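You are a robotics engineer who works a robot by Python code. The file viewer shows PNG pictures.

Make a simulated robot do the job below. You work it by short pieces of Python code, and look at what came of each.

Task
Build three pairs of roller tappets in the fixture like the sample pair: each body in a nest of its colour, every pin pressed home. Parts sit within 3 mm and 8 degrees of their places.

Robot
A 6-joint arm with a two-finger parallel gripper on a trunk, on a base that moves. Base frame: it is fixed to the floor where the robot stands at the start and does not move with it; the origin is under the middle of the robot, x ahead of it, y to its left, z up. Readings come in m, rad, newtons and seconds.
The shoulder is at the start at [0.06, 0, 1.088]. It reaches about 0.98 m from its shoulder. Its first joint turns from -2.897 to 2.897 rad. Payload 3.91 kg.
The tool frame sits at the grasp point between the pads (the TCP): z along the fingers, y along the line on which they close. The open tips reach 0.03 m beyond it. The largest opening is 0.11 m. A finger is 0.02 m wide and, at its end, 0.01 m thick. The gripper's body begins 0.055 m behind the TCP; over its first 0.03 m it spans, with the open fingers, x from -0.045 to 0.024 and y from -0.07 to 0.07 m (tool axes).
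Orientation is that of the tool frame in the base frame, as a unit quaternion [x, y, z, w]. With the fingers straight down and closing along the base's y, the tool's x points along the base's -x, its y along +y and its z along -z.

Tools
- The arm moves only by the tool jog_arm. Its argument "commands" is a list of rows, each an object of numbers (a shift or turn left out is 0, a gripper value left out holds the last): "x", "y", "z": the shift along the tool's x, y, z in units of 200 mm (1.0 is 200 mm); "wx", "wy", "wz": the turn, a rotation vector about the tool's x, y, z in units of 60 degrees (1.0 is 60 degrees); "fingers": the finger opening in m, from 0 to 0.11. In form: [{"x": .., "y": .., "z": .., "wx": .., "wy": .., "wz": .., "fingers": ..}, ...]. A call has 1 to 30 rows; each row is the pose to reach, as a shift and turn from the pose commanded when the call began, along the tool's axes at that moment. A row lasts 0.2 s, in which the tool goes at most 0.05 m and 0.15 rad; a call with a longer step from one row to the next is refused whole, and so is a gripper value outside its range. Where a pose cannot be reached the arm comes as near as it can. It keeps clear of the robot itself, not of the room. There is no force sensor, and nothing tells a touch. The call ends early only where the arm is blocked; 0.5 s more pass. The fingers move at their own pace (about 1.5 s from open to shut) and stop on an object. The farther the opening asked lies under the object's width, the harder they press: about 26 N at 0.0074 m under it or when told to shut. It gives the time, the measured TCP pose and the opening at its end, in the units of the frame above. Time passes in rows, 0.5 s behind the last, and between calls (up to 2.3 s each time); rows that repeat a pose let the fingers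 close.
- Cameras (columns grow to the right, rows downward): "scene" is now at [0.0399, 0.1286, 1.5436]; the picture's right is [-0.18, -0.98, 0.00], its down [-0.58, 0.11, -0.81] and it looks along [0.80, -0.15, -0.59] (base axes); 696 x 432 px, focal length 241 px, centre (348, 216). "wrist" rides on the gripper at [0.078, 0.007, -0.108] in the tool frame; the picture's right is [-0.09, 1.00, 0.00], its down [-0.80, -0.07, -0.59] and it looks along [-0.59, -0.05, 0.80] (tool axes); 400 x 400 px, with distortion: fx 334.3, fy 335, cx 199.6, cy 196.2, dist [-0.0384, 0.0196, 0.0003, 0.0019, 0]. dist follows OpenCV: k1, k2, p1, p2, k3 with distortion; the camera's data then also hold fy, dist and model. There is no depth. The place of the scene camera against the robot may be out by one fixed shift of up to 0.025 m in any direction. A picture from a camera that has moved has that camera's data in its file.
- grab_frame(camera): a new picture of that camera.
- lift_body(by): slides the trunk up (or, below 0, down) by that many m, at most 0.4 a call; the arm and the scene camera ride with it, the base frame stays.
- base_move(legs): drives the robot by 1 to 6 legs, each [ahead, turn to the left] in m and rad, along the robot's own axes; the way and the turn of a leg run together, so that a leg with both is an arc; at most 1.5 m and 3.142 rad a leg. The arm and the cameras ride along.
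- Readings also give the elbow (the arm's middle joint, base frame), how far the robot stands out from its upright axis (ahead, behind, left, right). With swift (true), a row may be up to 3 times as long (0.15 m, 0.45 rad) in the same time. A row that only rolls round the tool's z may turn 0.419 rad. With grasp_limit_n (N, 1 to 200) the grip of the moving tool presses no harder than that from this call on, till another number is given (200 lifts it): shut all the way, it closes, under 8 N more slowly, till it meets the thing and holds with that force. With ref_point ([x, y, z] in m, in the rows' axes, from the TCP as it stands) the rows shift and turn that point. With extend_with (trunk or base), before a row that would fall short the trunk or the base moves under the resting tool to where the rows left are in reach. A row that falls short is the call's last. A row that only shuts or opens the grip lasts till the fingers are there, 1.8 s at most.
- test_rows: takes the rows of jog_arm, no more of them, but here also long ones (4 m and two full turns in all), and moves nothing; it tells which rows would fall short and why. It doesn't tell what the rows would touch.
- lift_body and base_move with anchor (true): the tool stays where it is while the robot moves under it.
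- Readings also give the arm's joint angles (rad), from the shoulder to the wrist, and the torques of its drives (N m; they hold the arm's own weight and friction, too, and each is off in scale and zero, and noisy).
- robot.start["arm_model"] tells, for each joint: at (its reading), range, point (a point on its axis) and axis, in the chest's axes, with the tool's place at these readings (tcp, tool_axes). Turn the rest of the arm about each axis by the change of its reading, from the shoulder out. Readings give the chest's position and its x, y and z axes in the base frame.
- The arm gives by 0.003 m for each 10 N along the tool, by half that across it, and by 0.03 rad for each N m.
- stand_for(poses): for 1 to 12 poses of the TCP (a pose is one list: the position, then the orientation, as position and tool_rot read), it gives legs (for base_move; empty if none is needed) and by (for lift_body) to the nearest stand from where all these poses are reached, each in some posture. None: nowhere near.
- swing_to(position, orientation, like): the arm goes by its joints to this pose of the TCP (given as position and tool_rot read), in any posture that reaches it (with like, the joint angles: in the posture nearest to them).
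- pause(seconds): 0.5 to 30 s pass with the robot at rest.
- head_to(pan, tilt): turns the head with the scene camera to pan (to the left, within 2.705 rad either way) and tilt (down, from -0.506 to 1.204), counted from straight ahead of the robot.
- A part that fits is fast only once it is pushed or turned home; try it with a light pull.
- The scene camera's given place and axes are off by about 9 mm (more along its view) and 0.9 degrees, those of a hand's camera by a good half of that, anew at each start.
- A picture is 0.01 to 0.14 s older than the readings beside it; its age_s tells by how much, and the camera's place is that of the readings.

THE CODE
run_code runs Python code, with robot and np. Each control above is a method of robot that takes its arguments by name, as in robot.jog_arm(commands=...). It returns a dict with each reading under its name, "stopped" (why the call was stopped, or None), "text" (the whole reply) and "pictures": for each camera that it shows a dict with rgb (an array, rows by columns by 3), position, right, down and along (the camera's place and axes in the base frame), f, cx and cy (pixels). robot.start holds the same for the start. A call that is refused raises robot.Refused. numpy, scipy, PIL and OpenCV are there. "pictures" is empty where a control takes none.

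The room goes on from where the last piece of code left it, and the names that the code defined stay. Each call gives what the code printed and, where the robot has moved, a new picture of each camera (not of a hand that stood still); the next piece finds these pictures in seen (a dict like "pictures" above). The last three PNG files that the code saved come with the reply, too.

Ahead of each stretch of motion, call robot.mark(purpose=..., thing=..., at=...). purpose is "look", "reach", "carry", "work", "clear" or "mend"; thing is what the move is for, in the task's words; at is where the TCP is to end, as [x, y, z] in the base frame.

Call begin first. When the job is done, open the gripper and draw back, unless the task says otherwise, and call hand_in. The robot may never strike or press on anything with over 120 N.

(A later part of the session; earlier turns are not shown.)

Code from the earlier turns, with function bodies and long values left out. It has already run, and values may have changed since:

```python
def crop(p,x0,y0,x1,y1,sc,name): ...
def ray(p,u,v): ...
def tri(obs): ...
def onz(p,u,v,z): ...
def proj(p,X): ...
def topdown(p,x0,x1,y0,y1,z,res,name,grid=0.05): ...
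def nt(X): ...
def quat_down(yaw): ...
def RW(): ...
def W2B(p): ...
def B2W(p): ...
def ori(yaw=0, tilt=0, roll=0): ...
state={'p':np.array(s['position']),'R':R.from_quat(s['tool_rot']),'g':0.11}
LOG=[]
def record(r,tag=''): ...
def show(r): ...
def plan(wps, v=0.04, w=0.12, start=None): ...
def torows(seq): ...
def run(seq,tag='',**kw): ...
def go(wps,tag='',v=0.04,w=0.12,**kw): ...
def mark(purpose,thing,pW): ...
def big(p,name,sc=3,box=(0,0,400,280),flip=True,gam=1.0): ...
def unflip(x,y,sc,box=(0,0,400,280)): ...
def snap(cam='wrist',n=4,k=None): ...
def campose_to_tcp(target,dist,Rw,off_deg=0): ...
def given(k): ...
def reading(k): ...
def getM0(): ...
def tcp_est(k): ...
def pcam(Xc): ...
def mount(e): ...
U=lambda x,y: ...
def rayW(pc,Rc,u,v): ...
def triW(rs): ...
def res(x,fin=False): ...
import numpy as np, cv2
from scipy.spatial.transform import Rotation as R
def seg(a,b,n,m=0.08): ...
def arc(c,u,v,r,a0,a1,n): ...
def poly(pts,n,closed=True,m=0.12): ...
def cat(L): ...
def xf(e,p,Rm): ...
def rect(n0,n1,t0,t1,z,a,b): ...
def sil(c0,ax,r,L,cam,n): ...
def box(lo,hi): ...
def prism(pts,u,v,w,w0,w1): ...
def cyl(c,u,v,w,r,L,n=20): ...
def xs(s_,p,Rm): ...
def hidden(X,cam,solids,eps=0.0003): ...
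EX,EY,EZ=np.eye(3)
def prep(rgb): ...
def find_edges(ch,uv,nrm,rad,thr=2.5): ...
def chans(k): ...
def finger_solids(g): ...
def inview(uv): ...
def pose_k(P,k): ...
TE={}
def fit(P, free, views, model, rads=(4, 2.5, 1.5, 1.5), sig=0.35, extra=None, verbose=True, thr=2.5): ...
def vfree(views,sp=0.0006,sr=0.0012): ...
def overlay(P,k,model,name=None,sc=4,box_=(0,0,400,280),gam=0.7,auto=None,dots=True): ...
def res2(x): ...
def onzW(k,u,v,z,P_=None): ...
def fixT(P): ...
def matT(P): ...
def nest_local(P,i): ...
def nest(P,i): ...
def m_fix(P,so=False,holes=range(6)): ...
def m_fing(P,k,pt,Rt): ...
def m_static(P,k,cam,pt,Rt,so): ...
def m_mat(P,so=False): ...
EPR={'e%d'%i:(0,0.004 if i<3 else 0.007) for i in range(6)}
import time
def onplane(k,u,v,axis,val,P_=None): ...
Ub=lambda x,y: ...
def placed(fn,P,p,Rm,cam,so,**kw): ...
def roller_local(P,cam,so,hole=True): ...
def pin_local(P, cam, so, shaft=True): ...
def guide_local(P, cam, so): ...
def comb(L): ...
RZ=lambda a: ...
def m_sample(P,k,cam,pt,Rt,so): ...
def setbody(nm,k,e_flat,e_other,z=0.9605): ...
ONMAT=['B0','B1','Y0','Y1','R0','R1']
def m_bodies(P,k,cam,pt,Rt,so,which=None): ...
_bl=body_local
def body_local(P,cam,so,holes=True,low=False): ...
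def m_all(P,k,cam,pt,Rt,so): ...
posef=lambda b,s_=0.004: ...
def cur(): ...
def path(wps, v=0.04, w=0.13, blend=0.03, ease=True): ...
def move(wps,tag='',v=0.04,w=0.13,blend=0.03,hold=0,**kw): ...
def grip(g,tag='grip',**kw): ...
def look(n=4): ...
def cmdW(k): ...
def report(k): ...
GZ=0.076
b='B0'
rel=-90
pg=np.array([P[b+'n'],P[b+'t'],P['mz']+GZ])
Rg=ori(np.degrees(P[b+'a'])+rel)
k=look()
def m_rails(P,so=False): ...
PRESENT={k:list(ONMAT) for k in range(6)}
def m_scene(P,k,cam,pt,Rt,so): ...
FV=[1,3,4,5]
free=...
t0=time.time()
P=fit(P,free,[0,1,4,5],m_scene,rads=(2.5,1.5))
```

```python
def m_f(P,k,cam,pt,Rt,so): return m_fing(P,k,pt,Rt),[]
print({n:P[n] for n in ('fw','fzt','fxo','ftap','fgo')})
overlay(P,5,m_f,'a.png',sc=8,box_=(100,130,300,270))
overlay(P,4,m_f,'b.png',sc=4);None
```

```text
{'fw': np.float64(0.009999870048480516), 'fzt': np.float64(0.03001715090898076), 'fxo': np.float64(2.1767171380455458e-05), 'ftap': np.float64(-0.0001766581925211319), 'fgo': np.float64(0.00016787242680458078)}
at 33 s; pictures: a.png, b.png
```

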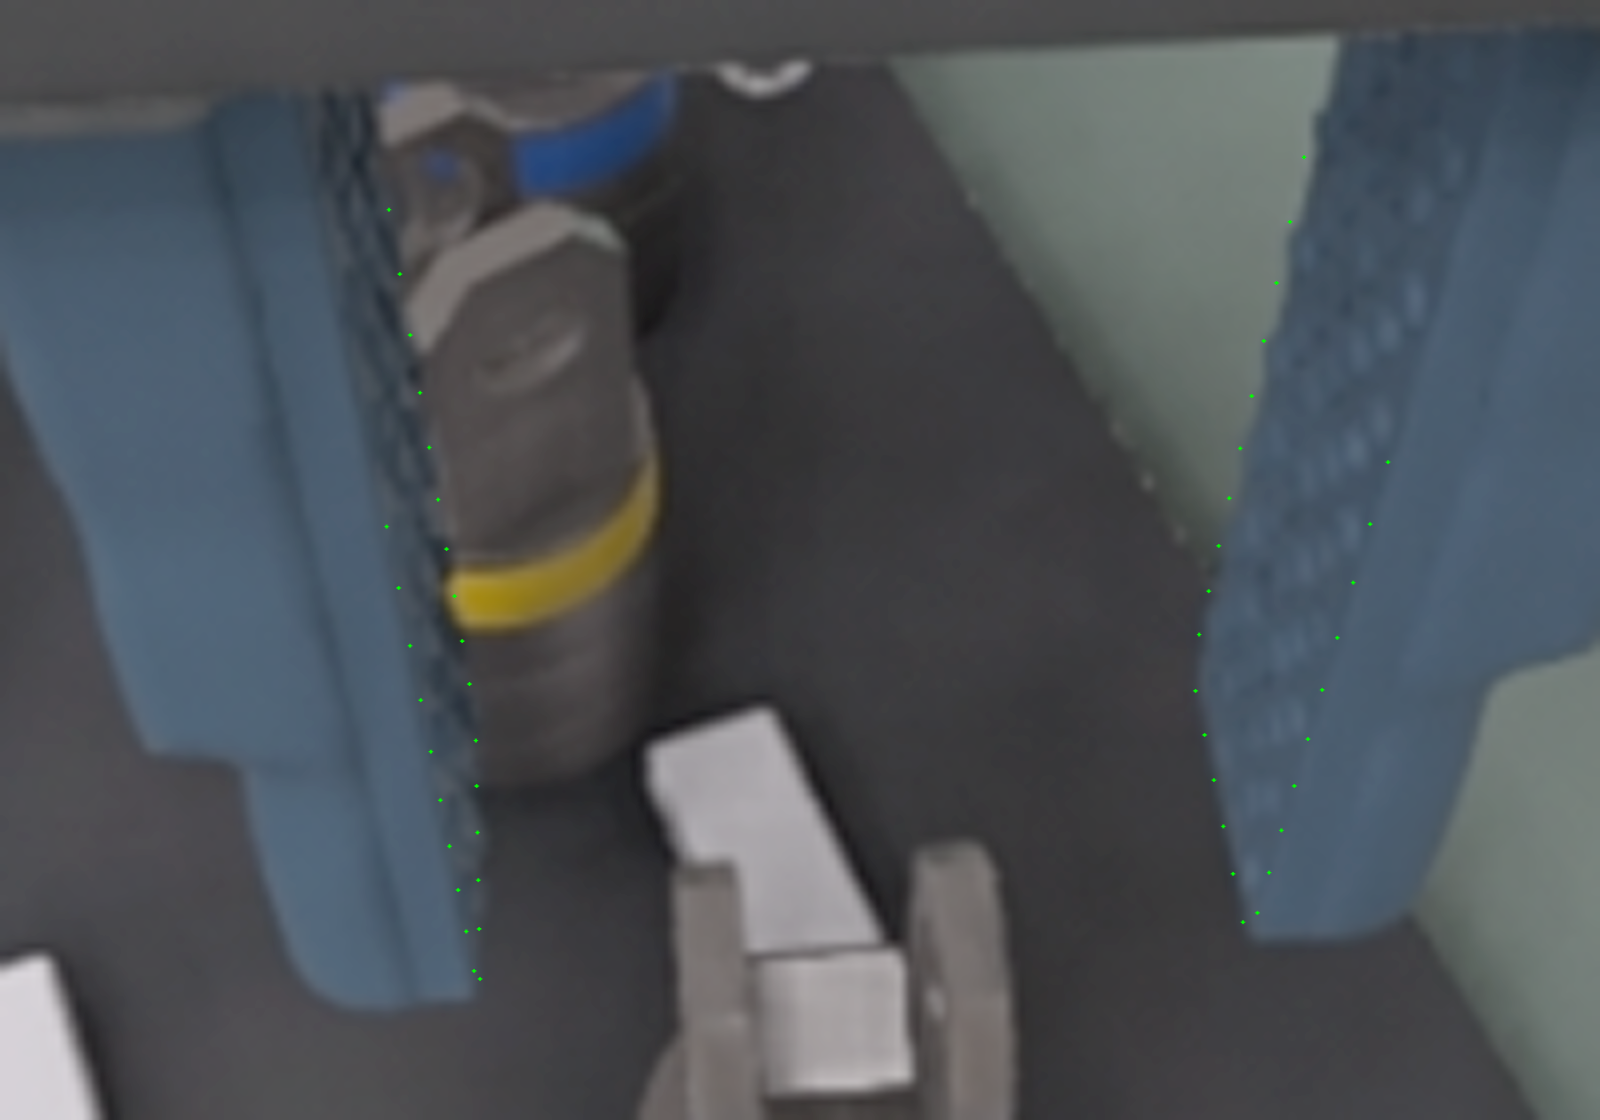

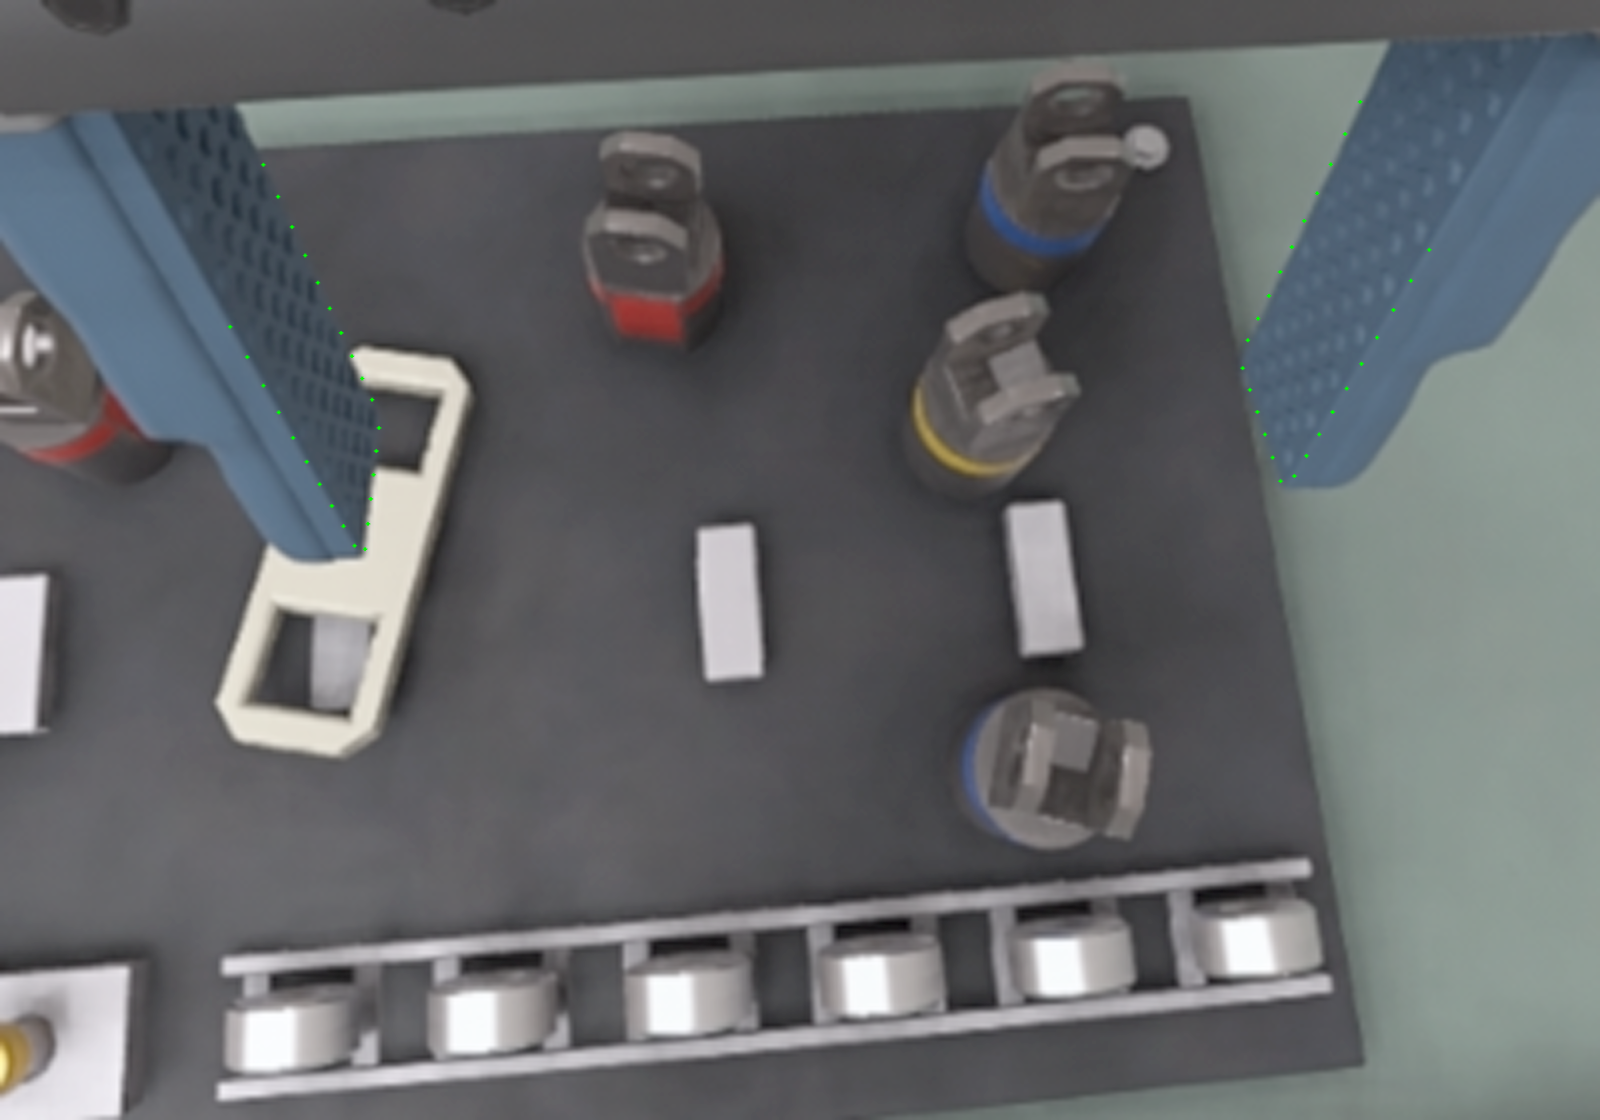

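```python
Q=fit(P,{'fw':(0.01,0.001),'e0':(None,0.002),'e1':(None,0.002),'e2':(None,0.002),'fgo':(0,0.0002)},[1,3,4,5],m_f,rads=(2.5,1.5))
print([n for n in free if n.startswith('f')], FV)
import inspect
(X,_),_=m_scene(P,4,np.array([0.7,-0.47,1.2]),*TE[4],False);Q=dict(P);Q['fw']+=0.001;(X2,_),_=m_scene(Q,4,np.array([0.7,-0.47,1.2]),*TE[4],False);print((np.abs(X-X2).sum(1)>0).sum())
```

```text
edges,med px {1: (6, 0.17), 3: (6, 0.11), 4: (5, 0.23)}
fw=10.00(1.00)  e0=5.18(2.00)  e1=5.10(0.86)  e2=-4.17(1.81)  fgo=0.00(0.20)
['fn', 'ft', 'fz', 'fpitch', 'fyaw', 'fw', 'fzt', 'fgo'] [1, 3, 4, 5]
52
at 33 s; pictures: none, as the robot has not moved
```

```python
def finger_solids(g):
    out=[];h=g/2+0.0008
    for sg in(1,-1):
        out.append(prism([(sg*h,0.03),(sg*(h+0.0105),0.03),(sg*(h+0.013),-0.06),(sg*h,-0.06)],EY,EZ,EX,-0.0104,0.0104))
        out.append(prism([(sg*h,0.008),(sg*(h+0.018),0.008),(sg*(h+0.027),-0.06),(sg*h,-0.06)],EY,EZ,EX,-0.0104,0.0112))
    return out
free['fgo']=(0,0.0004);free['ftap']=(0,0.0005)
t0=time.time();P=fit(P,free,[0,1,4,5],m_scene,rads=(2,1.5));print(time.time()-t0)
for k_ in(1,4,5): report(k_)
```

```text
edges,med px {0: (77, 0.21), 1: (712, 0.17), 4: (668, 0.2), 5: (384, 0.22)}
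e0=5.66(0.23)  e1=5.00(0.18)  e2=-5.23(0.43)  e3=5.01(0.91)  e4=8.43(1.27)  e5=-2.45(1.21)  fn=550.31(0.54)  ft=-311.33(0.39)  fz=918.76(0.63)  fpitch=125.29(0.16)  hsp=28.04(0.09)  plz=896.15(0.65)  mn=640.40(0.60)  mt=-587.23(0.54)  mz=884.76(0.76)  md=235.24(0.60)  wn0=92.65(0.41)  wn1=126.85(0.44)  wt=59.11(0.28)  wp=72.87(0.25)  wp2=160.35(0.35)  wz=894.11(0.75)  prz=897.64(0.86)  prt0=260.23(0.59)  br=15.22(0.05)  bf=13.04(0.09)  bh=40.36(0.37)  kx=10.86(0.05)  ky=9.91(0.06)  kg=6.39(0.05)  kz1=68.64(0.39)  kz2=73.92(0.37)  bz0=31.22(0.37)  bz1=40.37(0.38)  hz=64.50(0.39)  khr=6.16(0.13)  myaw=-1.17(1.63)  fyaw=-1.15(1.46)  fw=9.75(0.14)  fzt=30.09(0.29)  fgo=0.57(0.09)  B0n=709.00(0.44)  B0t=-516.77(0.39)  B0a=1266.98(5.07)  B1n=836.20(0.62)  B1t=-536.13(0.49)  B1a=3103.13(11.10)  Y0n=710.76(0.58)  Y0t=-243.35(0.52)  Y0a=-904.45(15.26)  Y1n=785.96(0.53)  Y1t=-514.64(0.43)  Y1a=-2915.01(7.46)  R0n=803.79(0.60)  R0t=-313.15(0.51)  R0a=1411.05(22.38)  R1n=825.86(0.59)  R1t=-443.69(0.42)  R1a=-199.76(7.37)  ftap=-0.20(0.22)
40.58188247680664
view 1 actual-cmd mm [-2.23 -0.69  0.5 ] deg [-0.13  0.27  0.1 ] | d [-0.  -0.2 -0.3 -0.5  0.6 -0.3]
view 4 actual-cmd mm [-0.4  0.3 -0.9] deg [-0.14  0.19 -0.1 ] | d [ 0.2 -0.1  0.1  0.  -1.1 -0. ]
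view 5 actual-cmd mm [-1.16  0.33  0.18] deg [ 0.04  0.48 -0.04] | d [0.1 0.2 0.  0.4 0.2 0. ]
at 33 s; pictures: none, as the robot has not moved
```

```python
def offs(k):
    pt,Rt,_,_=pose_k(P,k);pc_,Rc_=cmdW(k);return pt-pc_,Rt*Rc_.inv()
def corr(p,Rw,o): return np.array(p)-o[0],o[1].inv()*Rw
o=offs(5);b='B0'
pg=np.array([P[b+'n'],P[b+'t'],P['mz']+GZ]);Rg=ori(np.degrees(P[b+'a'])+rel)
pc_,Rc_=corr(pg,Rg,o)
r=move([(pc_+[0,0,0.025],Rc_,0.04),(pc_,Rc_,0.04)],'down '+b,v=0.02)
r=grip(0.0)
k=look()
# held part: pose in the tool frame
def held_pose(P,pt,Rt,pre='h'):
    Rh=R.from_rotvec([P[pre+'rx'],P[pre+'ry'],P[pre+'rz']])*HOLD['R'];return pt+Rt.apply([P[pre+'x'],P[pre+'y'],P[pre+'z_']]),Rt*Rh
HOLD={}
def set_hold(fn,p_tool,R_tool,**kw):
    HOLD.update(fn=fn,R=R_tool,kw=kw);P.update(hx=p_tool[0],hy=p_tool[1],hz_=p_tool[2],hrx=0,hry=0,hrz=0)
def m_held(P,k,cam,pt,Rt,so):
    p,Rm=held_pose(P,pt,Rt);return placed(HOLD['fn'],P,p,Rm,cam,so,**HOLD['kw'])
set_hold(body_local,[0,0,GZ],ori(rel).inv())
HF={'hx':(None,0.002),'hy':(0,0.001),'hz_':(None,0.001),'hrx':(0,0.01),'hry':(0,0.02),'hrz':(0,0.02)}
P=fit(P,HF,[k],m_held,rads=(4,2.5,1.5));report(k)
overlay(P,k,m_held,'a.png',auto=1000);None
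```

```text
# 6 t 34.6 W [ 0.7096 -0.5167  0.9611] err mm [-0.6  0.4  0.5] rot err deg [ 0.04  0.48 -0.38] grip 0.0402 q [0.361, 0.63, 0.0, 1.686, 0.0, 0.826, -0.052] chest z 1.0892 stopped None
# 7 t 35.4 W [ 0.7095 -0.5166  0.9606] err mm [-0.6  0.5  0. ] rot err deg [-0.14 -0.06 -0.39] grip 0.0215 q [0.361, 0.627, 0.0, 1.695, 0.002, 0.812, -0.054] chest z 1.0892 stopped None
edges,med px {7: (122, 0.2)}
hx=-0.67(0.38)  hy=-0.12(0.12)  hz_=76.99(0.42)  hrx=-2.35(1.94)  hry=-10.21(8.51)  hrz=5.31(4.71)
view 7 actual-cmd mm [-0.47  1.01  0.4 ] deg [-0.15 -0.02 -0.34] | d [0 0 0 0 0 0]
at 35 s; pictures: scene, wrist, a.png
```

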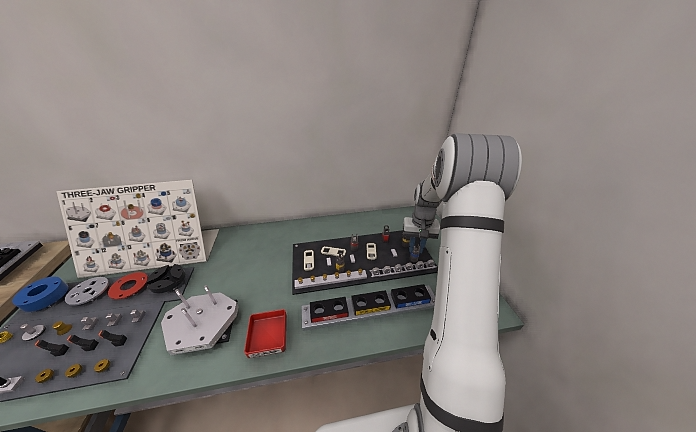

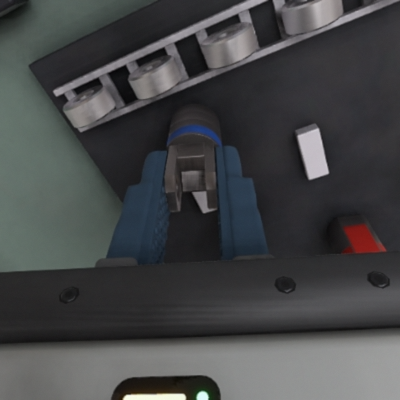

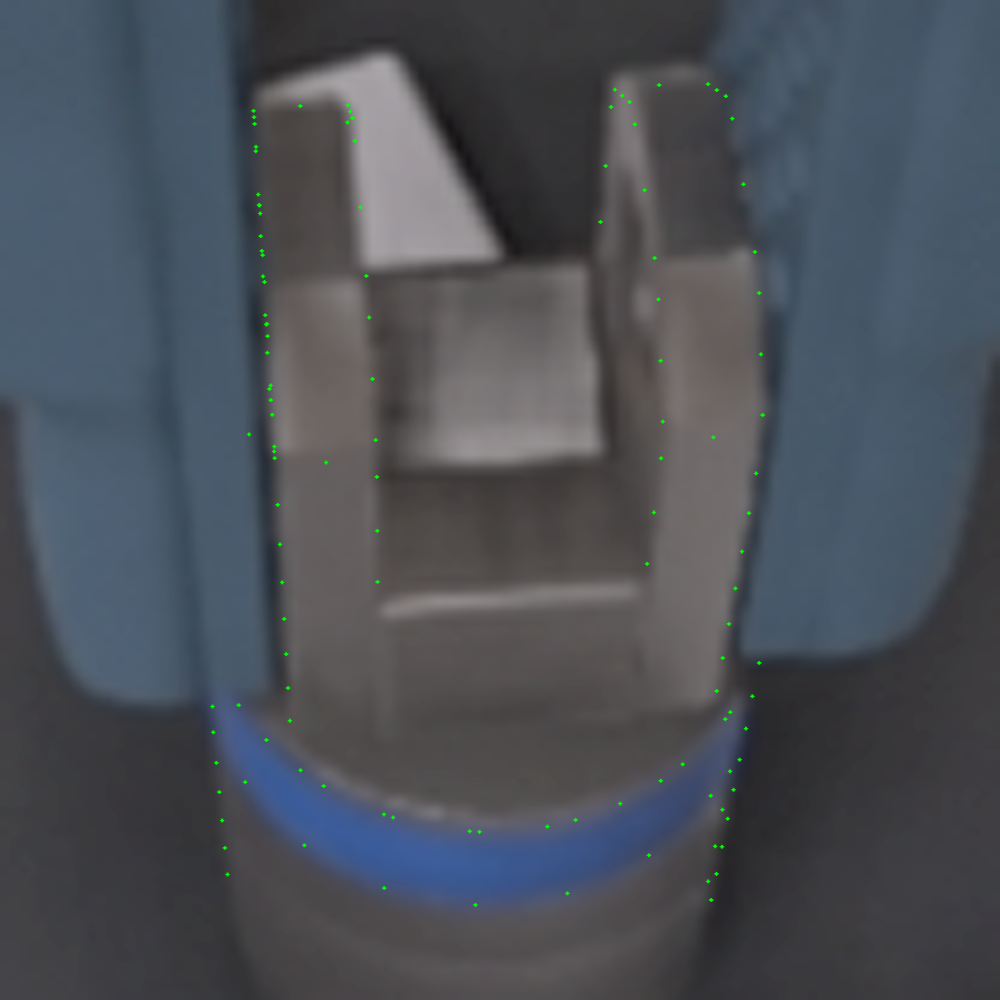

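```python
def tcp_for(p_obj,R_obj):
    Rh=R.from_rotvec([P['hrx'],P['hry'],P['hrz']])*HOLD['R'];Rt=R_obj*Rh.inv()
    return np.array(p_obj)-Rt.apply([P['hx'],P['hy'],P['hz_']]),Rt
def m_heldfix(P,k,cam,pt,Rt,so):
    L=[m_held(P,k,cam,pt,Rt,so),m_fix(P,so)]
    L+=[placed(body_local,P,*body_in(P,i),cam,so) for i in INNEST]
    return comb(L)
INNEST=[]
def body_in(P,i):
    c=nest(P,i);return np.array([c[0]+P.get('N%dn'%i,0),c[1]+P.get('N%dt'%i,0),P['plz']+P.get('Nz',0)]),RZ(P['fyaw']+P.get('N%da'%i,0))
ni=0
pe,Re=tcp_for(body_in(P,ni)[0],RZ(P['fyaw']))
ph=pe+[0,0,P['fz']-P['plz']+0.007];Rh_=ori(rel)
mark('carry','blue body',pe)
p0,R0_=cur()
r=move([(p0+[0,0,0.058],R0_),(ph+[0,0,0.018],Rh_),(ph,Rh_,None,0.02)],'hover '+b,blend=0.025)
k=look()
overlay(P,k,m_heldfix,'a.png');None
```

```text
# 8 t 38.4 W [ 0.5501 -0.464   1.0038] err mm [-0.3  0.7  1.1] rot err deg [-0.07  0.09  0.02] grip 0.0215 q [0.38, 0.236, 0.0, 2.21, 0.0, 0.698, 1.189] chest z 1.0892 stopped None
at 38 s; pictures: scene, wrist, a.png
```

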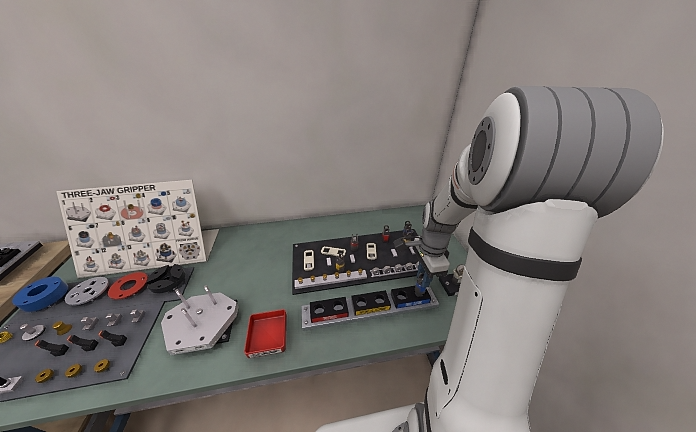

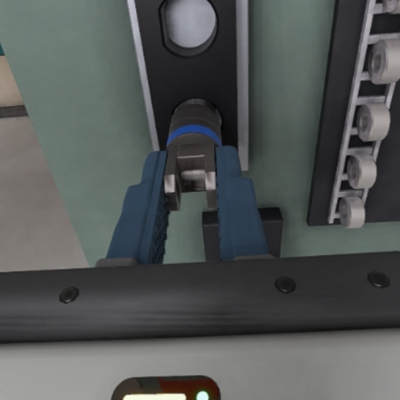

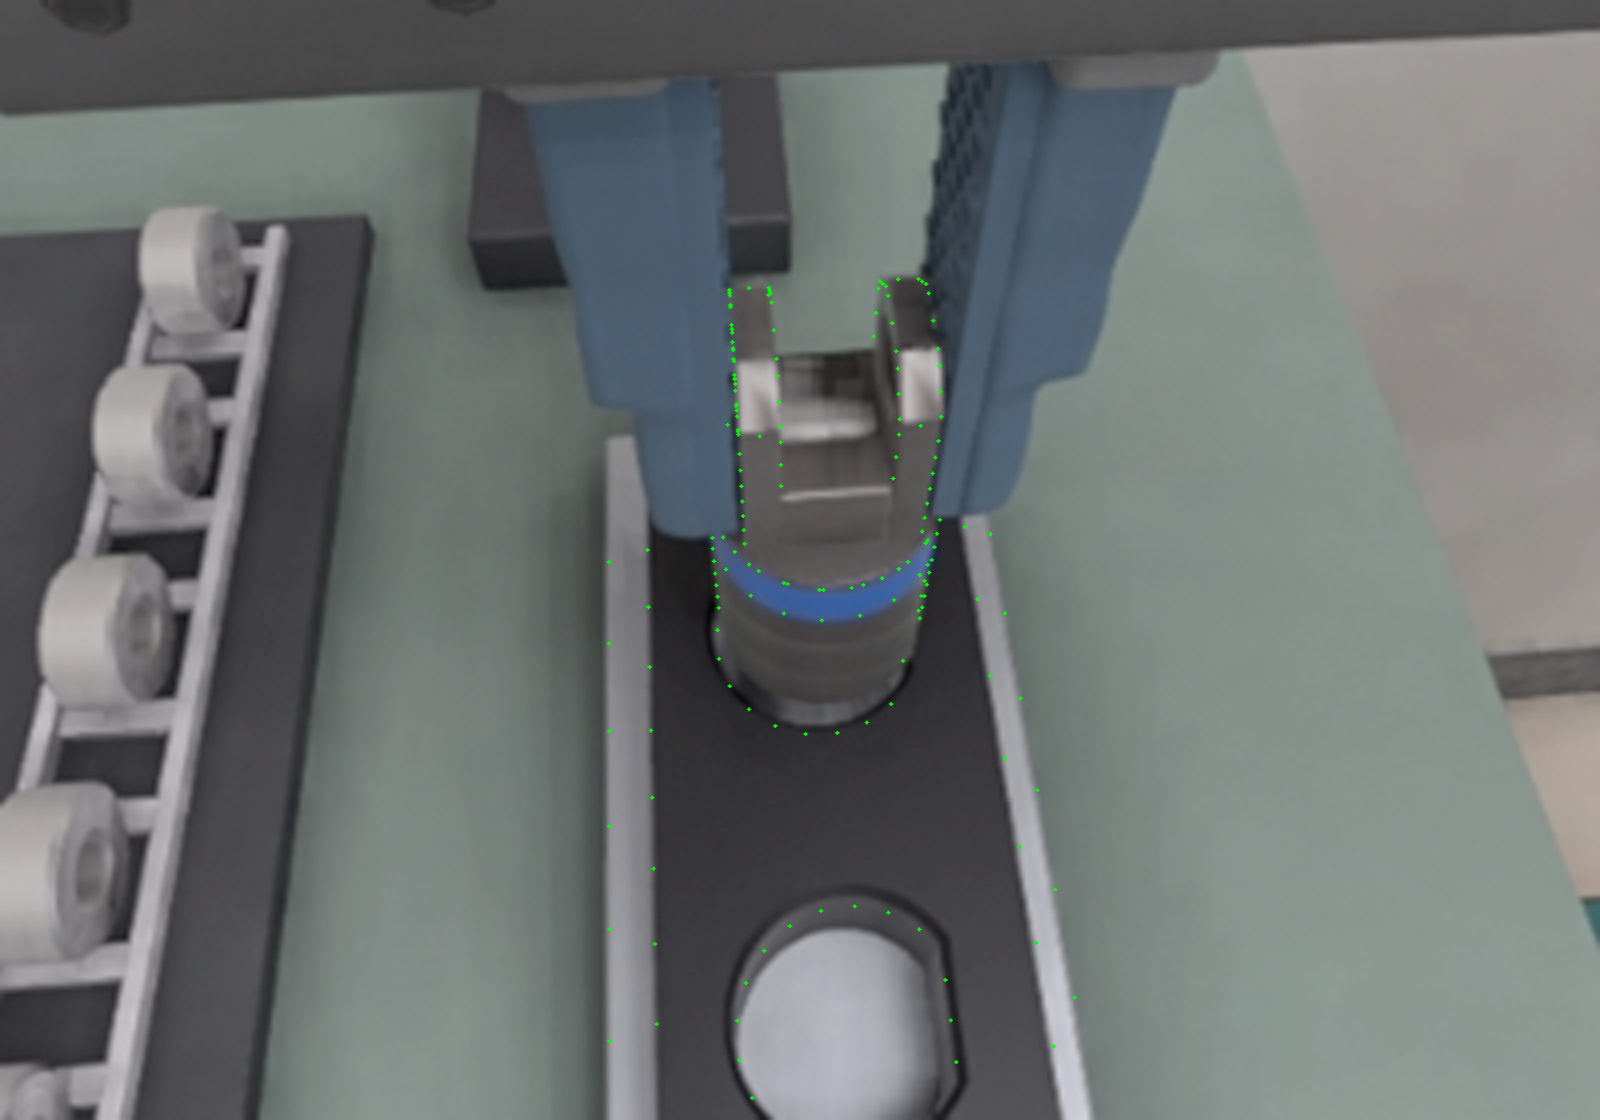

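```python
P.update(hr2=0.0175,hch=0.0018,hr=0.0157,hflat=0.0135)
def dring(c,r,f,n):
    a=180-np.degrees(np.arccos(f/r));fy=np.sqrt(r*r-f*f)
    return cat([arc(c,EX,EY,r,-a,a,n),seg(c+[-f,-fy,0],c+[-f,fy,0],max(3,n//5),0.15)])
def m_fix(P,so=False,cam=None,skip=()):
    L=[];S=[];T_=fixT(P)
    for b in range(3):
        c=(b-1)*P['fpitch'];t0,t1=c-P['bw'],c+P['bw']
        L+=[seg((P['bd'],t0,P['fz']),(P['bd'],t1,P['fz']),12),seg((-P['bd'],t0,P['fz']),(P['bd'],t0,P['fz']),6),seg((-P['bd'],t1,P['fz']),(P['bd'],t1,P['fz']),6),seg((-P['bd'],t0,P['fz']),(-P['bd'],t1,P['fz']),12)]
        if so: S+=[box((-P['bd'],t0,P['plz']),(-0.019,t1,P['fz'])),box((0.019,t0,P['plz']),(P['bd'],t1,P['fz'])),box((-P['bd'],t0,P['plz']),(P['bd'],t0+0.006,P['fz'])),box((-P['bd'],t1-0.006,P['plz']),(P['bd'],t1,P['fz']))]
    for i in range(6):
        c=nest_local(P,i);dr=P['hr2']-P['hr']
        L.append(dring(c,P['hr2'],P['hflat']+dr,18))
        if i in skip: continue
        for ring,(z,want) in enumerate(((P['fz']-P['hch'],None),(P['plz'],True))):
            e=dring(np.array([c[0],c[1],z]),P['hr'],P['hflat'],18)
            if so and cam is not None and want:
                cl=T_[1].inv().apply(cam-T_[0]);X=e[0];f=(P['fz']-P['hch']-X[:,2])/(cl[2]-X[:,2]);Y=X+(cl-X)*f[:,None]-c
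                bad=(np.hypot(Y[:,0],Y[:,1])>P['hr']-0.002)|(Y[:,0]<-P['hflat']+0.002);X=X.copy();X[bad]=cl+[0,0,0.001];e=(X,e[1])
            L.append(e)
    L.append(rect(-P['pld'],P['pld'],-P['plw'],P['plw'],P['plz'],6,30))
    if so:S.append(box((-P['pld'],-P['plw'],0.88),(P['pld'],P['plw'],P['plz'])))
    return xf(cat(L),*T_),[xs(q,*T_) for q in S]
def m_heldfix(P,k,cam,pt,Rt,so):
    L=[m_held(P,k,cam,pt,Rt,so),m_fix(P,so,cam,INNEST)]
    L+=[placed(body_local,P,*body_in(P,i),cam,so) for i in INNEST]
    return comb(L)
PRESENT[7]=PRESENT[8]=['B1','Y0','Y1','R0','R1']
def m_scene(P,k,cam,pt,Rt,so):
    L=[m_mat(P,so)]
    if k in(0,1,2,8): L.append(m_fix(P,so,cam))
    if k in(7,8): L.append(m_held(P,k,cam,pt,Rt,so))
    if k in FV: L.append((m_fing(P,k,pt,Rt),[]))
    if k!=0 and k!=3: L.append(m_bodies(P,k,cam,pt,Rt,so,PRESENT[k]))
    return comb(L)
vw=[0,1,4,5,7,8]
P=fit(P,vfree([8],0.0015,0.002),[8],lambda P,k,c,pt,Rt,so:comb([m_fix(P,so,c),(cat([m_held(P,k,c,pt,Rt,so)[0]]),m_held(P,k,c,pt,Rt,so)[1])]),rads=(4,2.5),verbose=2)
free={**EPR,**{n:(None,0.002) for n in ['fn','ft','fz','fpitch','hsp','plz','hr','hr2','hflat','hch','bw','bd','pld','plw','mn','mt','mz','md','wn0','wn1','wt','wp','wp2','wz','prz','prt0','br','bh','kx','ky','kg','kz1','kz2','bz0','bz1']},'myaw':(0,0.02),'fyaw':(0,0.02),'fw':(0.01,0.001),'fzt':(0.03,0.0003),'fgo':(0,0.0004),**vfree(vw),**HF}
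for b_ in ONMAT: free.update(posef(b_))
t0=time.time();P=fit(P,free,vw,m_scene,rads=(2,1.3));print(time.time()-t0)
for k_ in(1,4,5,7,8): report(k_)
overlay(P,8,m_heldfix,'a.png',sc=7,box_=(110,0,290,220));None
```

```text
edges,med px {8: (222, 0.34)}
d8_0=-0.21(0.19)  d8_1=1.94(0.22)  d8_2=0.80(0.43)  d8_3=0.42(1.93)  d8_4=0.90(1.84)  d8_5=0.69(1.44)
edges,med px {0: (131, 0.31), 1: (903, 0.23), 4: (663, 0.21), 5: (382, 0.23), 7: (184, 0.23), 8: (223, 0.25)}
e0=5.80(0.22)  e1=5.07(0.17)  e2=-5.51(0.41)  e3=5.81(0.82)  e4=8.64(1.17)  e5=-2.89(1.16)  fn=550.45(0.44)  ft=-311.31(0.36)  fz=919.21(0.79)  fpitch=125.94(0.33)  hsp=28.22(0.09)  plz=896.19(0.83)  hr=15.90(0.06)  hr2=16.94(0.08)  hflat=12.75(0.13)  hch=1.41(0.25)  bw=54.02(0.18)  bd=26.09(0.10)  pld=34.99(0.12)  plw=205.41(0.53)  mn=640.43(0.55)  mt=-587.38(0.43)  mz=885.47(0.56)  md=235.06(0.53)  wn0=92.69(0.40)  wn1=126.79(0.43)  wt=59.11(0.22)  wp=72.83(0.22)  wp2=160.25(0.29)  wz=894.64(0.63)  prz=898.21(0.79)  prt0=260.13(0.49)  br=15.17(0.04)  bh=40.28(0.23)  kx=10.85(0.04)  ky=9.87(0.06)  kg=6.46(0.04)  kz1=68.65(0.23)  kz2=73.86(0.20)  bz0=31.16(0.23)  bz1=40.27(0.24)  myaw=-0.21(1.55)  fyaw=-0.36(1.34)  fw=9.77(0.07)  fzt=30.08(0.28)  fgo=0.66(0.09)  hx=-0.16(0.35)  hy=-0.06(0.11)  hz_=76.96(0.54)  hrx=-3.91(1.68)  hry=-0.37(6.90)  hrz=2.30(3.93)  B0n=708.91(0.37)  B0t=-516.80(0.32)  B0a=1267.68(5.06)  B1n=836.04(0.54)  B1t=-536.07(0.42)  B1a=3103.02(11.10)  Y0n=710.33(0.51)  Y0t=-243.62(0.44)  Y0a=-907.83(15.28)  Y1n=785.82(0.45)  Y1t=-514.64(0.36)  Y1a=-2914.43(7.36)  R0n=803.43(0.52)  R0t=-313.28(0.44)  R0a=1410.87(20.86)  R1n=825.60(0.50)  R1t=-443.70(0.36)  R1a=-197.78(6.83)
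121.38656210899353
view 1 actual-cmd mm [-2.12 -0.78  0.53] deg [-0.13  0.25  0.11] | d [ 0.1 -0.3 -0.3 -0.4  0.2 -0.2]
view 4 actual-cmd mm [-0.45  0.32 -0.76] deg [-0.15  0.18 -0.1 ] | d [ 0.1 -0.1  0.2 -0.  -1.2  0. ]
view 5 actual-cmd mm [-1.03  0.26  0.49] deg [ 0.05  0.47 -0.03] | d [0.2 0.1 0.3 0.5 0.1 0.1]
view 7 actual-cmd mm [-0.85  0.53  0.16] deg [-0.15 -0.01 -0.35] | d [-0.4 -0.5 -0.2 -0.1  0.2 -0.1]
view 8 actual-cmd mm [-0.28  0.63  0.69] deg [0.   0.16 0.06] | d [ 0.1  0.8 -0.3  0.6  0.5  0.4]
at 38 s; pictures: a.png
```

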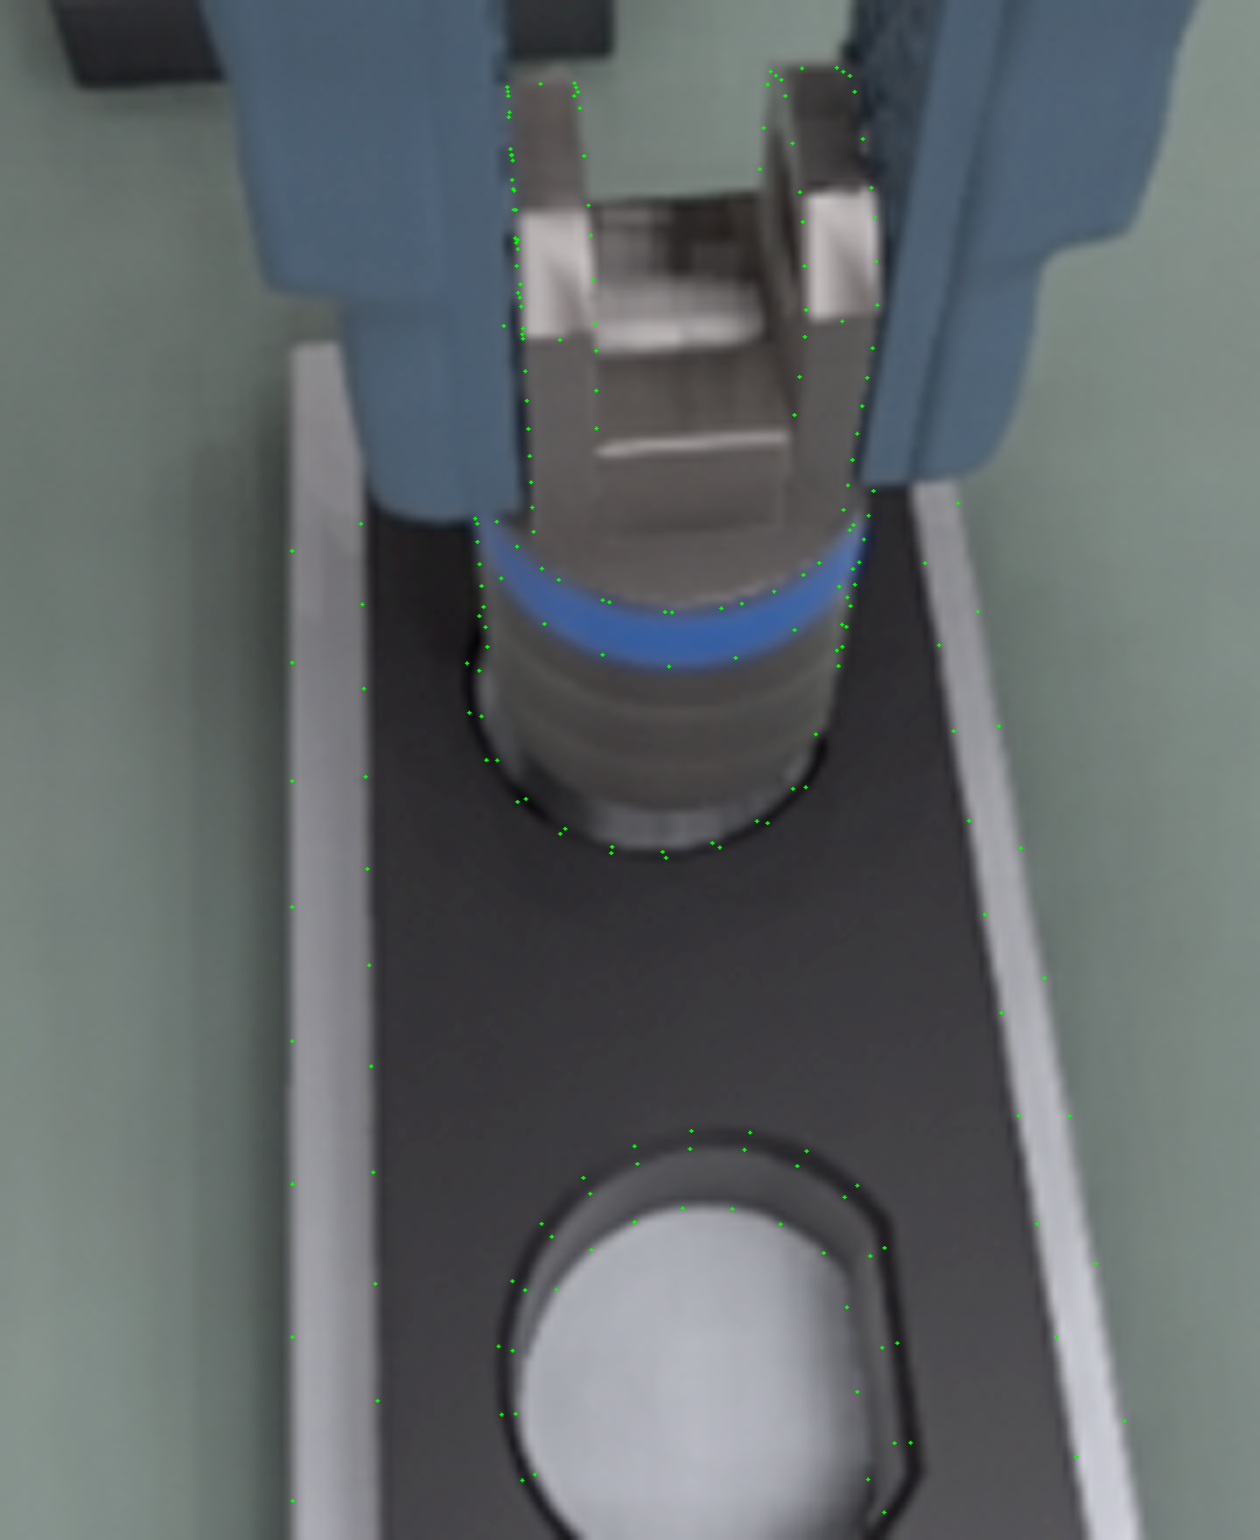

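```python
P['hflat']=0.0138
P=fit(P,{'hflat':(None,0.001),'hr2':(None,0.0005),'hr':(None,0.0005),'hch':(None,0.0005)},[1,8],lambda P,k,c,pt,Rt,so:comb([m_fix(P,so,c)]+([m_held(P,k,c,pt,Rt,so)] if k==8 else [])),rads=(1.5,1.2))
def held_now(k):
    pt,Rt,_,_=pose_k(P,k);return held_pose(P,pt,Rt)
def held_err(k,p_obj,R_obj):
    p,Rm=held_now(k);print('held-target mm',np.round((p-p_obj)*1000,2),'deg',np.round((Rm*R_obj.inv()).as_rotvec(degrees=True),2))
held_err(8,*body_in(P,ni))
pc_,Rc_=corr(*tcp_for(*body_in(P,ni)),offs(8))
r=move([(pc_+[0,0,P['fz']-P['plz']+0.002],Rc_,None,0.006),(pc_+[0,0,0.0003],Rc_,None,0.008)],'insert '+b,blend=0)
k=look()
P=fit(P,{**vfree([k]),**{n:(None,0.001 if len(n)<3 or n=='hz_' else 0.01) for n in HF}},[k],m_heldfix,rads=(3,1.5));report(k);held_err(k,*body_in(P,ni))
overlay(P,k,m_heldfix,'a.png',sc=6,box_=(110,0,290,220));print(r['joint torques'],LOG[8]['joint torques'])
```

```text
edges,med px {1: (415, 0.24), 8: (218, 0.24)}
hflat=12.83(0.12)  hr2=16.93(0.07)  hr=15.89(0.05)  hch=1.49(0.20)
held-target mm [-0.52  1.16 30.28] deg [-0.02 -0.06 -0.05]
# 9 t 39.8 W [ 0.5501 -0.4663  0.9739] err mm [-0.9 -0.3  1.1] rot err deg [-0.02 -0.06  0.06] grip 0.0215 q [0.382, 0.297, 0.0, 2.236, 0.0, 0.609, 1.187] chest z 1.0892 stopped None
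edges,med px {9: (214, 0.25)}
hx=-0.11(0.29)  hy=0.04(0.14)  hz_=77.02(0.42)  hrx=-6.41(2.23)  hry=3.78(5.80)  hrz=1.19(5.10)
view 9 actual-cmd mm [-0.85  0.61  0.69] deg [-0.01 -0.05  0.11] | d [ 0.   1.2 -0.2  0.3  0.3 -0.2]
held-target mm [-0.18  0.01  0.25] deg [ 0.23 -0.36  0.12]
[0.41, -13.25, -0.73, -6.49, 0.16, 0.48, 0.02] [0.9, -13.84, 0.04, -8.02, 0.13, -0.01, 0.04]
at 40 s; pictures: scene, wrist, a.png
```

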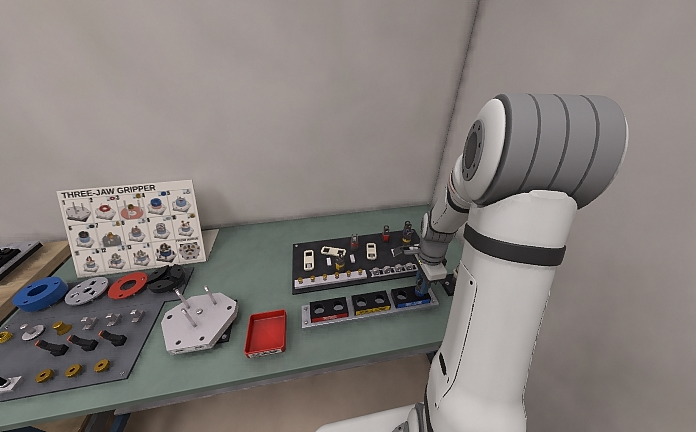

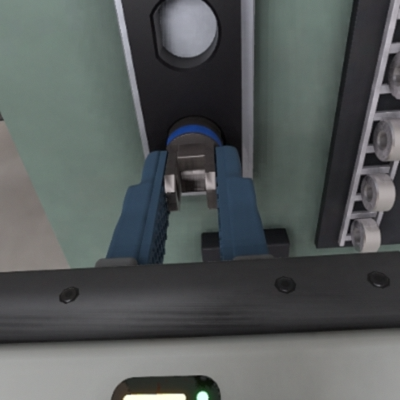

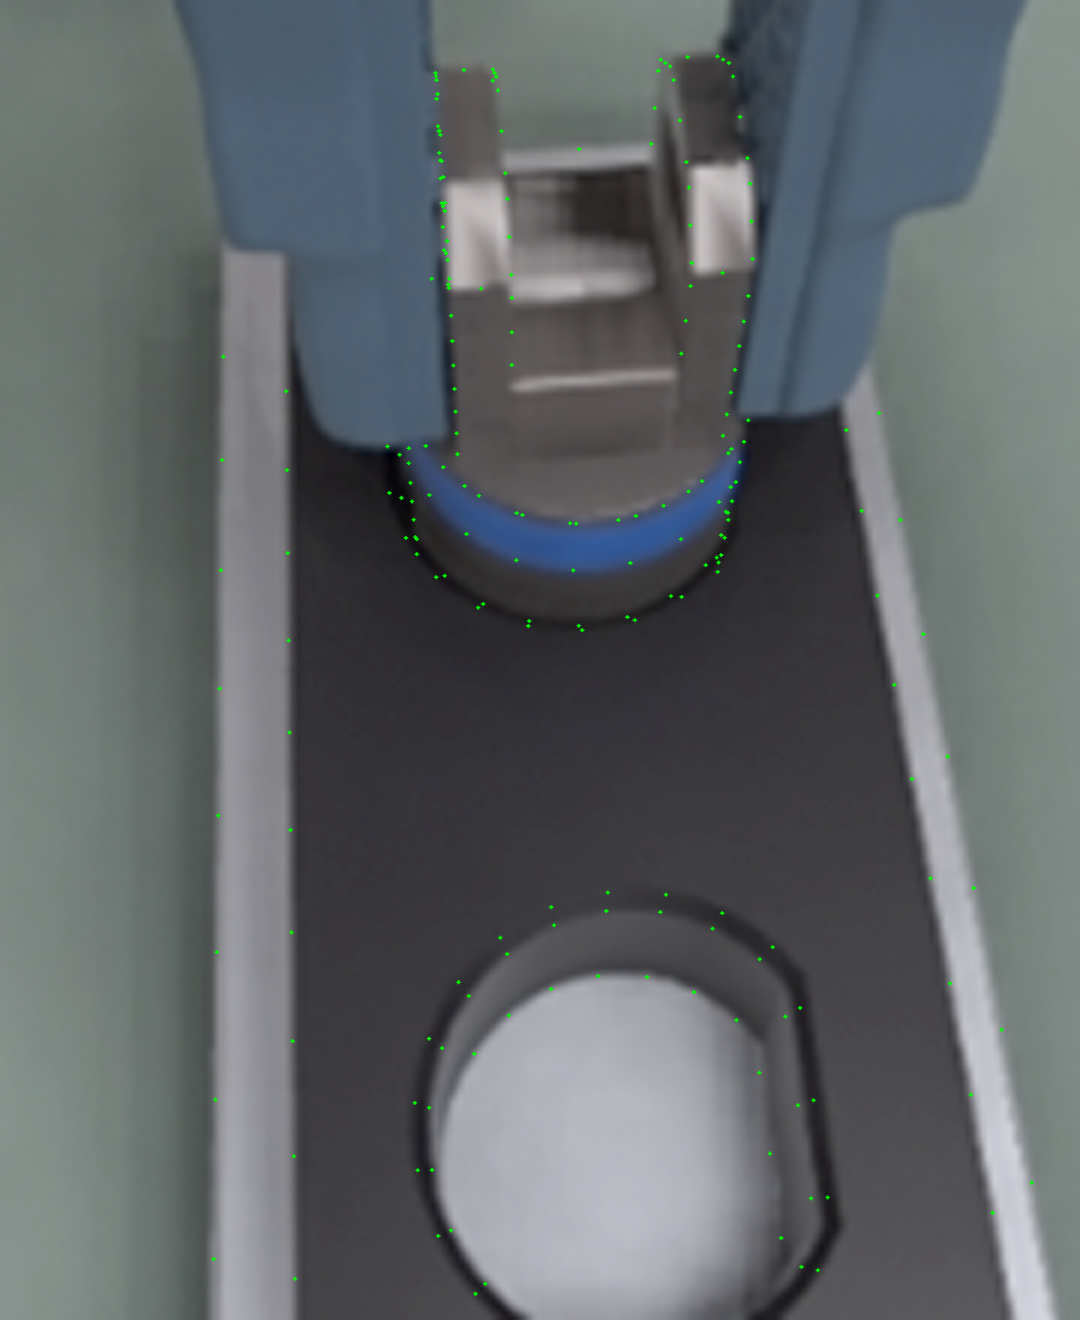

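```python
P['hflat']=0.0137
INNEST.append(0);ONMAT.remove('B0')
COL={'B':'blue','Y':'yellow','R':'red'}
def m_matnow(P,k,cam,pt,Rt,so): return comb([m_mat(P,so),m_bodies(P,k,cam,pt,Rt,so,ONMAT)])
def body_grasp_pose(b,rel):
    ya=(np.degrees(P[b+'a'])+rel+180)%360-180
    return np.array([P[b+'n'],P[b+'t'],P['mz']+GZ]),ori(ya)
def release(thing,g=0.038,up=0.045):
    p0,R0_=cur();mark('clear',thing,p0+[0,0,up]);return grip(g,'release')
def pre_body(b,rel,up=0.05):
    global P
    pg,Rg=body_grasp_pose(b,rel);p0,R0_=cur();mark('reach',COL[b[0]]+' body',pg)
    move([(p0+[0,0,up],R0_),(pg+[0,0,0.06],Rg,0.042),(pg+[0,0,0.042],Rg,0.042,0.025)],'pre '+b,blend=0.02)
    k=look();P=fit(P,{**vfree([k]),b+'n':(None,0.0007),b+'t':(None,0.0007),b+'a':(None,0.04)},[k],m_matnow,rads=(3,2,1.3));report(k);return k
def take_body(b,rel,k):
    global P
    pc_,Rc_=corr(*body_grasp_pose(b,rel),offs(k))
    move([(pc_+[0,0,0.025],Rc_,0.038),(pc_,Rc_,0.038)],'down '+b,v=0.02);r=grip(0.0)
    k=look();set_hold(body_local,[0,0,GZ+0.0005],ori(rel).inv());P=fit(P,HF,[k],m_held,rads=(3,2,1.3));ONMAT.remove(b);return k
def hover_body(b,rel,ni,lift=0.058,via=[]):
    global P
    pe,Re=tcp_for(*body_in(P,ni));ph=pe+[0,0,P['fz']-P['plz']+0.006];mark('carry',COL[b[0]]+' body',pe);p0,R0_=cur()
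    move([(p0+[0,0,lift],R0_)]+via+[(ph+[0,0,0.02],ori(rel)),(ph,ori(rel),None,0.02)],'hover '+b,blend=0.022)
    k=look();P=fit(P,{**vfree([k],0.0008),**{n:(None,0.001 if n in('hx','hy','hz_') else 0.01) for n in HF}},[k],m_heldfix,rads=(3,2,1.3));report(k);held_err(k,*body_in(P,ni));return k
def insert_body(b,ni,k):
    global P
    pc_,Rc_=corr(*tcp_for(*body_in(P,ni)),offs(k))
    r=move([(pc_+[0,0,P['fz']-P['plz']+0.002],Rc_,None,0.006),(pc_+[0,0,0.0002],Rc_,None,0.008)],'insert '+b,blend=0)
    k=look();h0=P['hz_'];P=fit(P,{**vfree([k],0.0008),**{n:(None,0.001 if n in('hx','hy','hz_') else 0.01) for n in HF}},[k],m_heldfix,rads=(3,1.5));report(k);held_err(k,*body_in(P,ni))
    ok=(held_now(k)[0][2]-P['plz']<0.0015) and abs(P['hz_']-h0)<0.0015 and not r['stopped'];print('seated',ok)
    if ok: INNEST.append(ni)
    return k,ok
release('blue body')
b,rel,ni='Y1',90,2
k=pre_body(b,rel);overlay(P,k,m_matnow,'a.png',sc=3);None
```

```text
# 10 t 40.6 W [ 0.5497 -0.4646  0.9737] err mm [-1.3  1.3  0.9] rot err deg [-0.09  0.44  0.06] grip 0.0375 q [0.379, 0.3, 0.0, 2.229, -0.003, 0.62, 1.194] chest z 1.0892 stopped None
# 11 t 42.8 W [ 0.7835 -0.5144  1.003 ] err mm [-2.4  0.2 -0.5] rot err deg [0.02 0.32 0.18] grip 0.0417 q [0.314, 0.73, 0.0, 1.368, -0.002, 1.047, 1.028] chest z 1.0892 stopped None
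edges,med px {11: (285, 0.22)}
Y1n=785.69(0.08)  Y1t=-514.63(0.10)  Y1a=-2910.01(6.44)
view 11 actual-cmd mm [-1.93  0.53 -0.05] deg [0.02 0.31 0.19] | d [ 0.   1.   0.1 -0.1  0.4 -0.3]
at 43 s; pictures: scene, wrist, a.png
```

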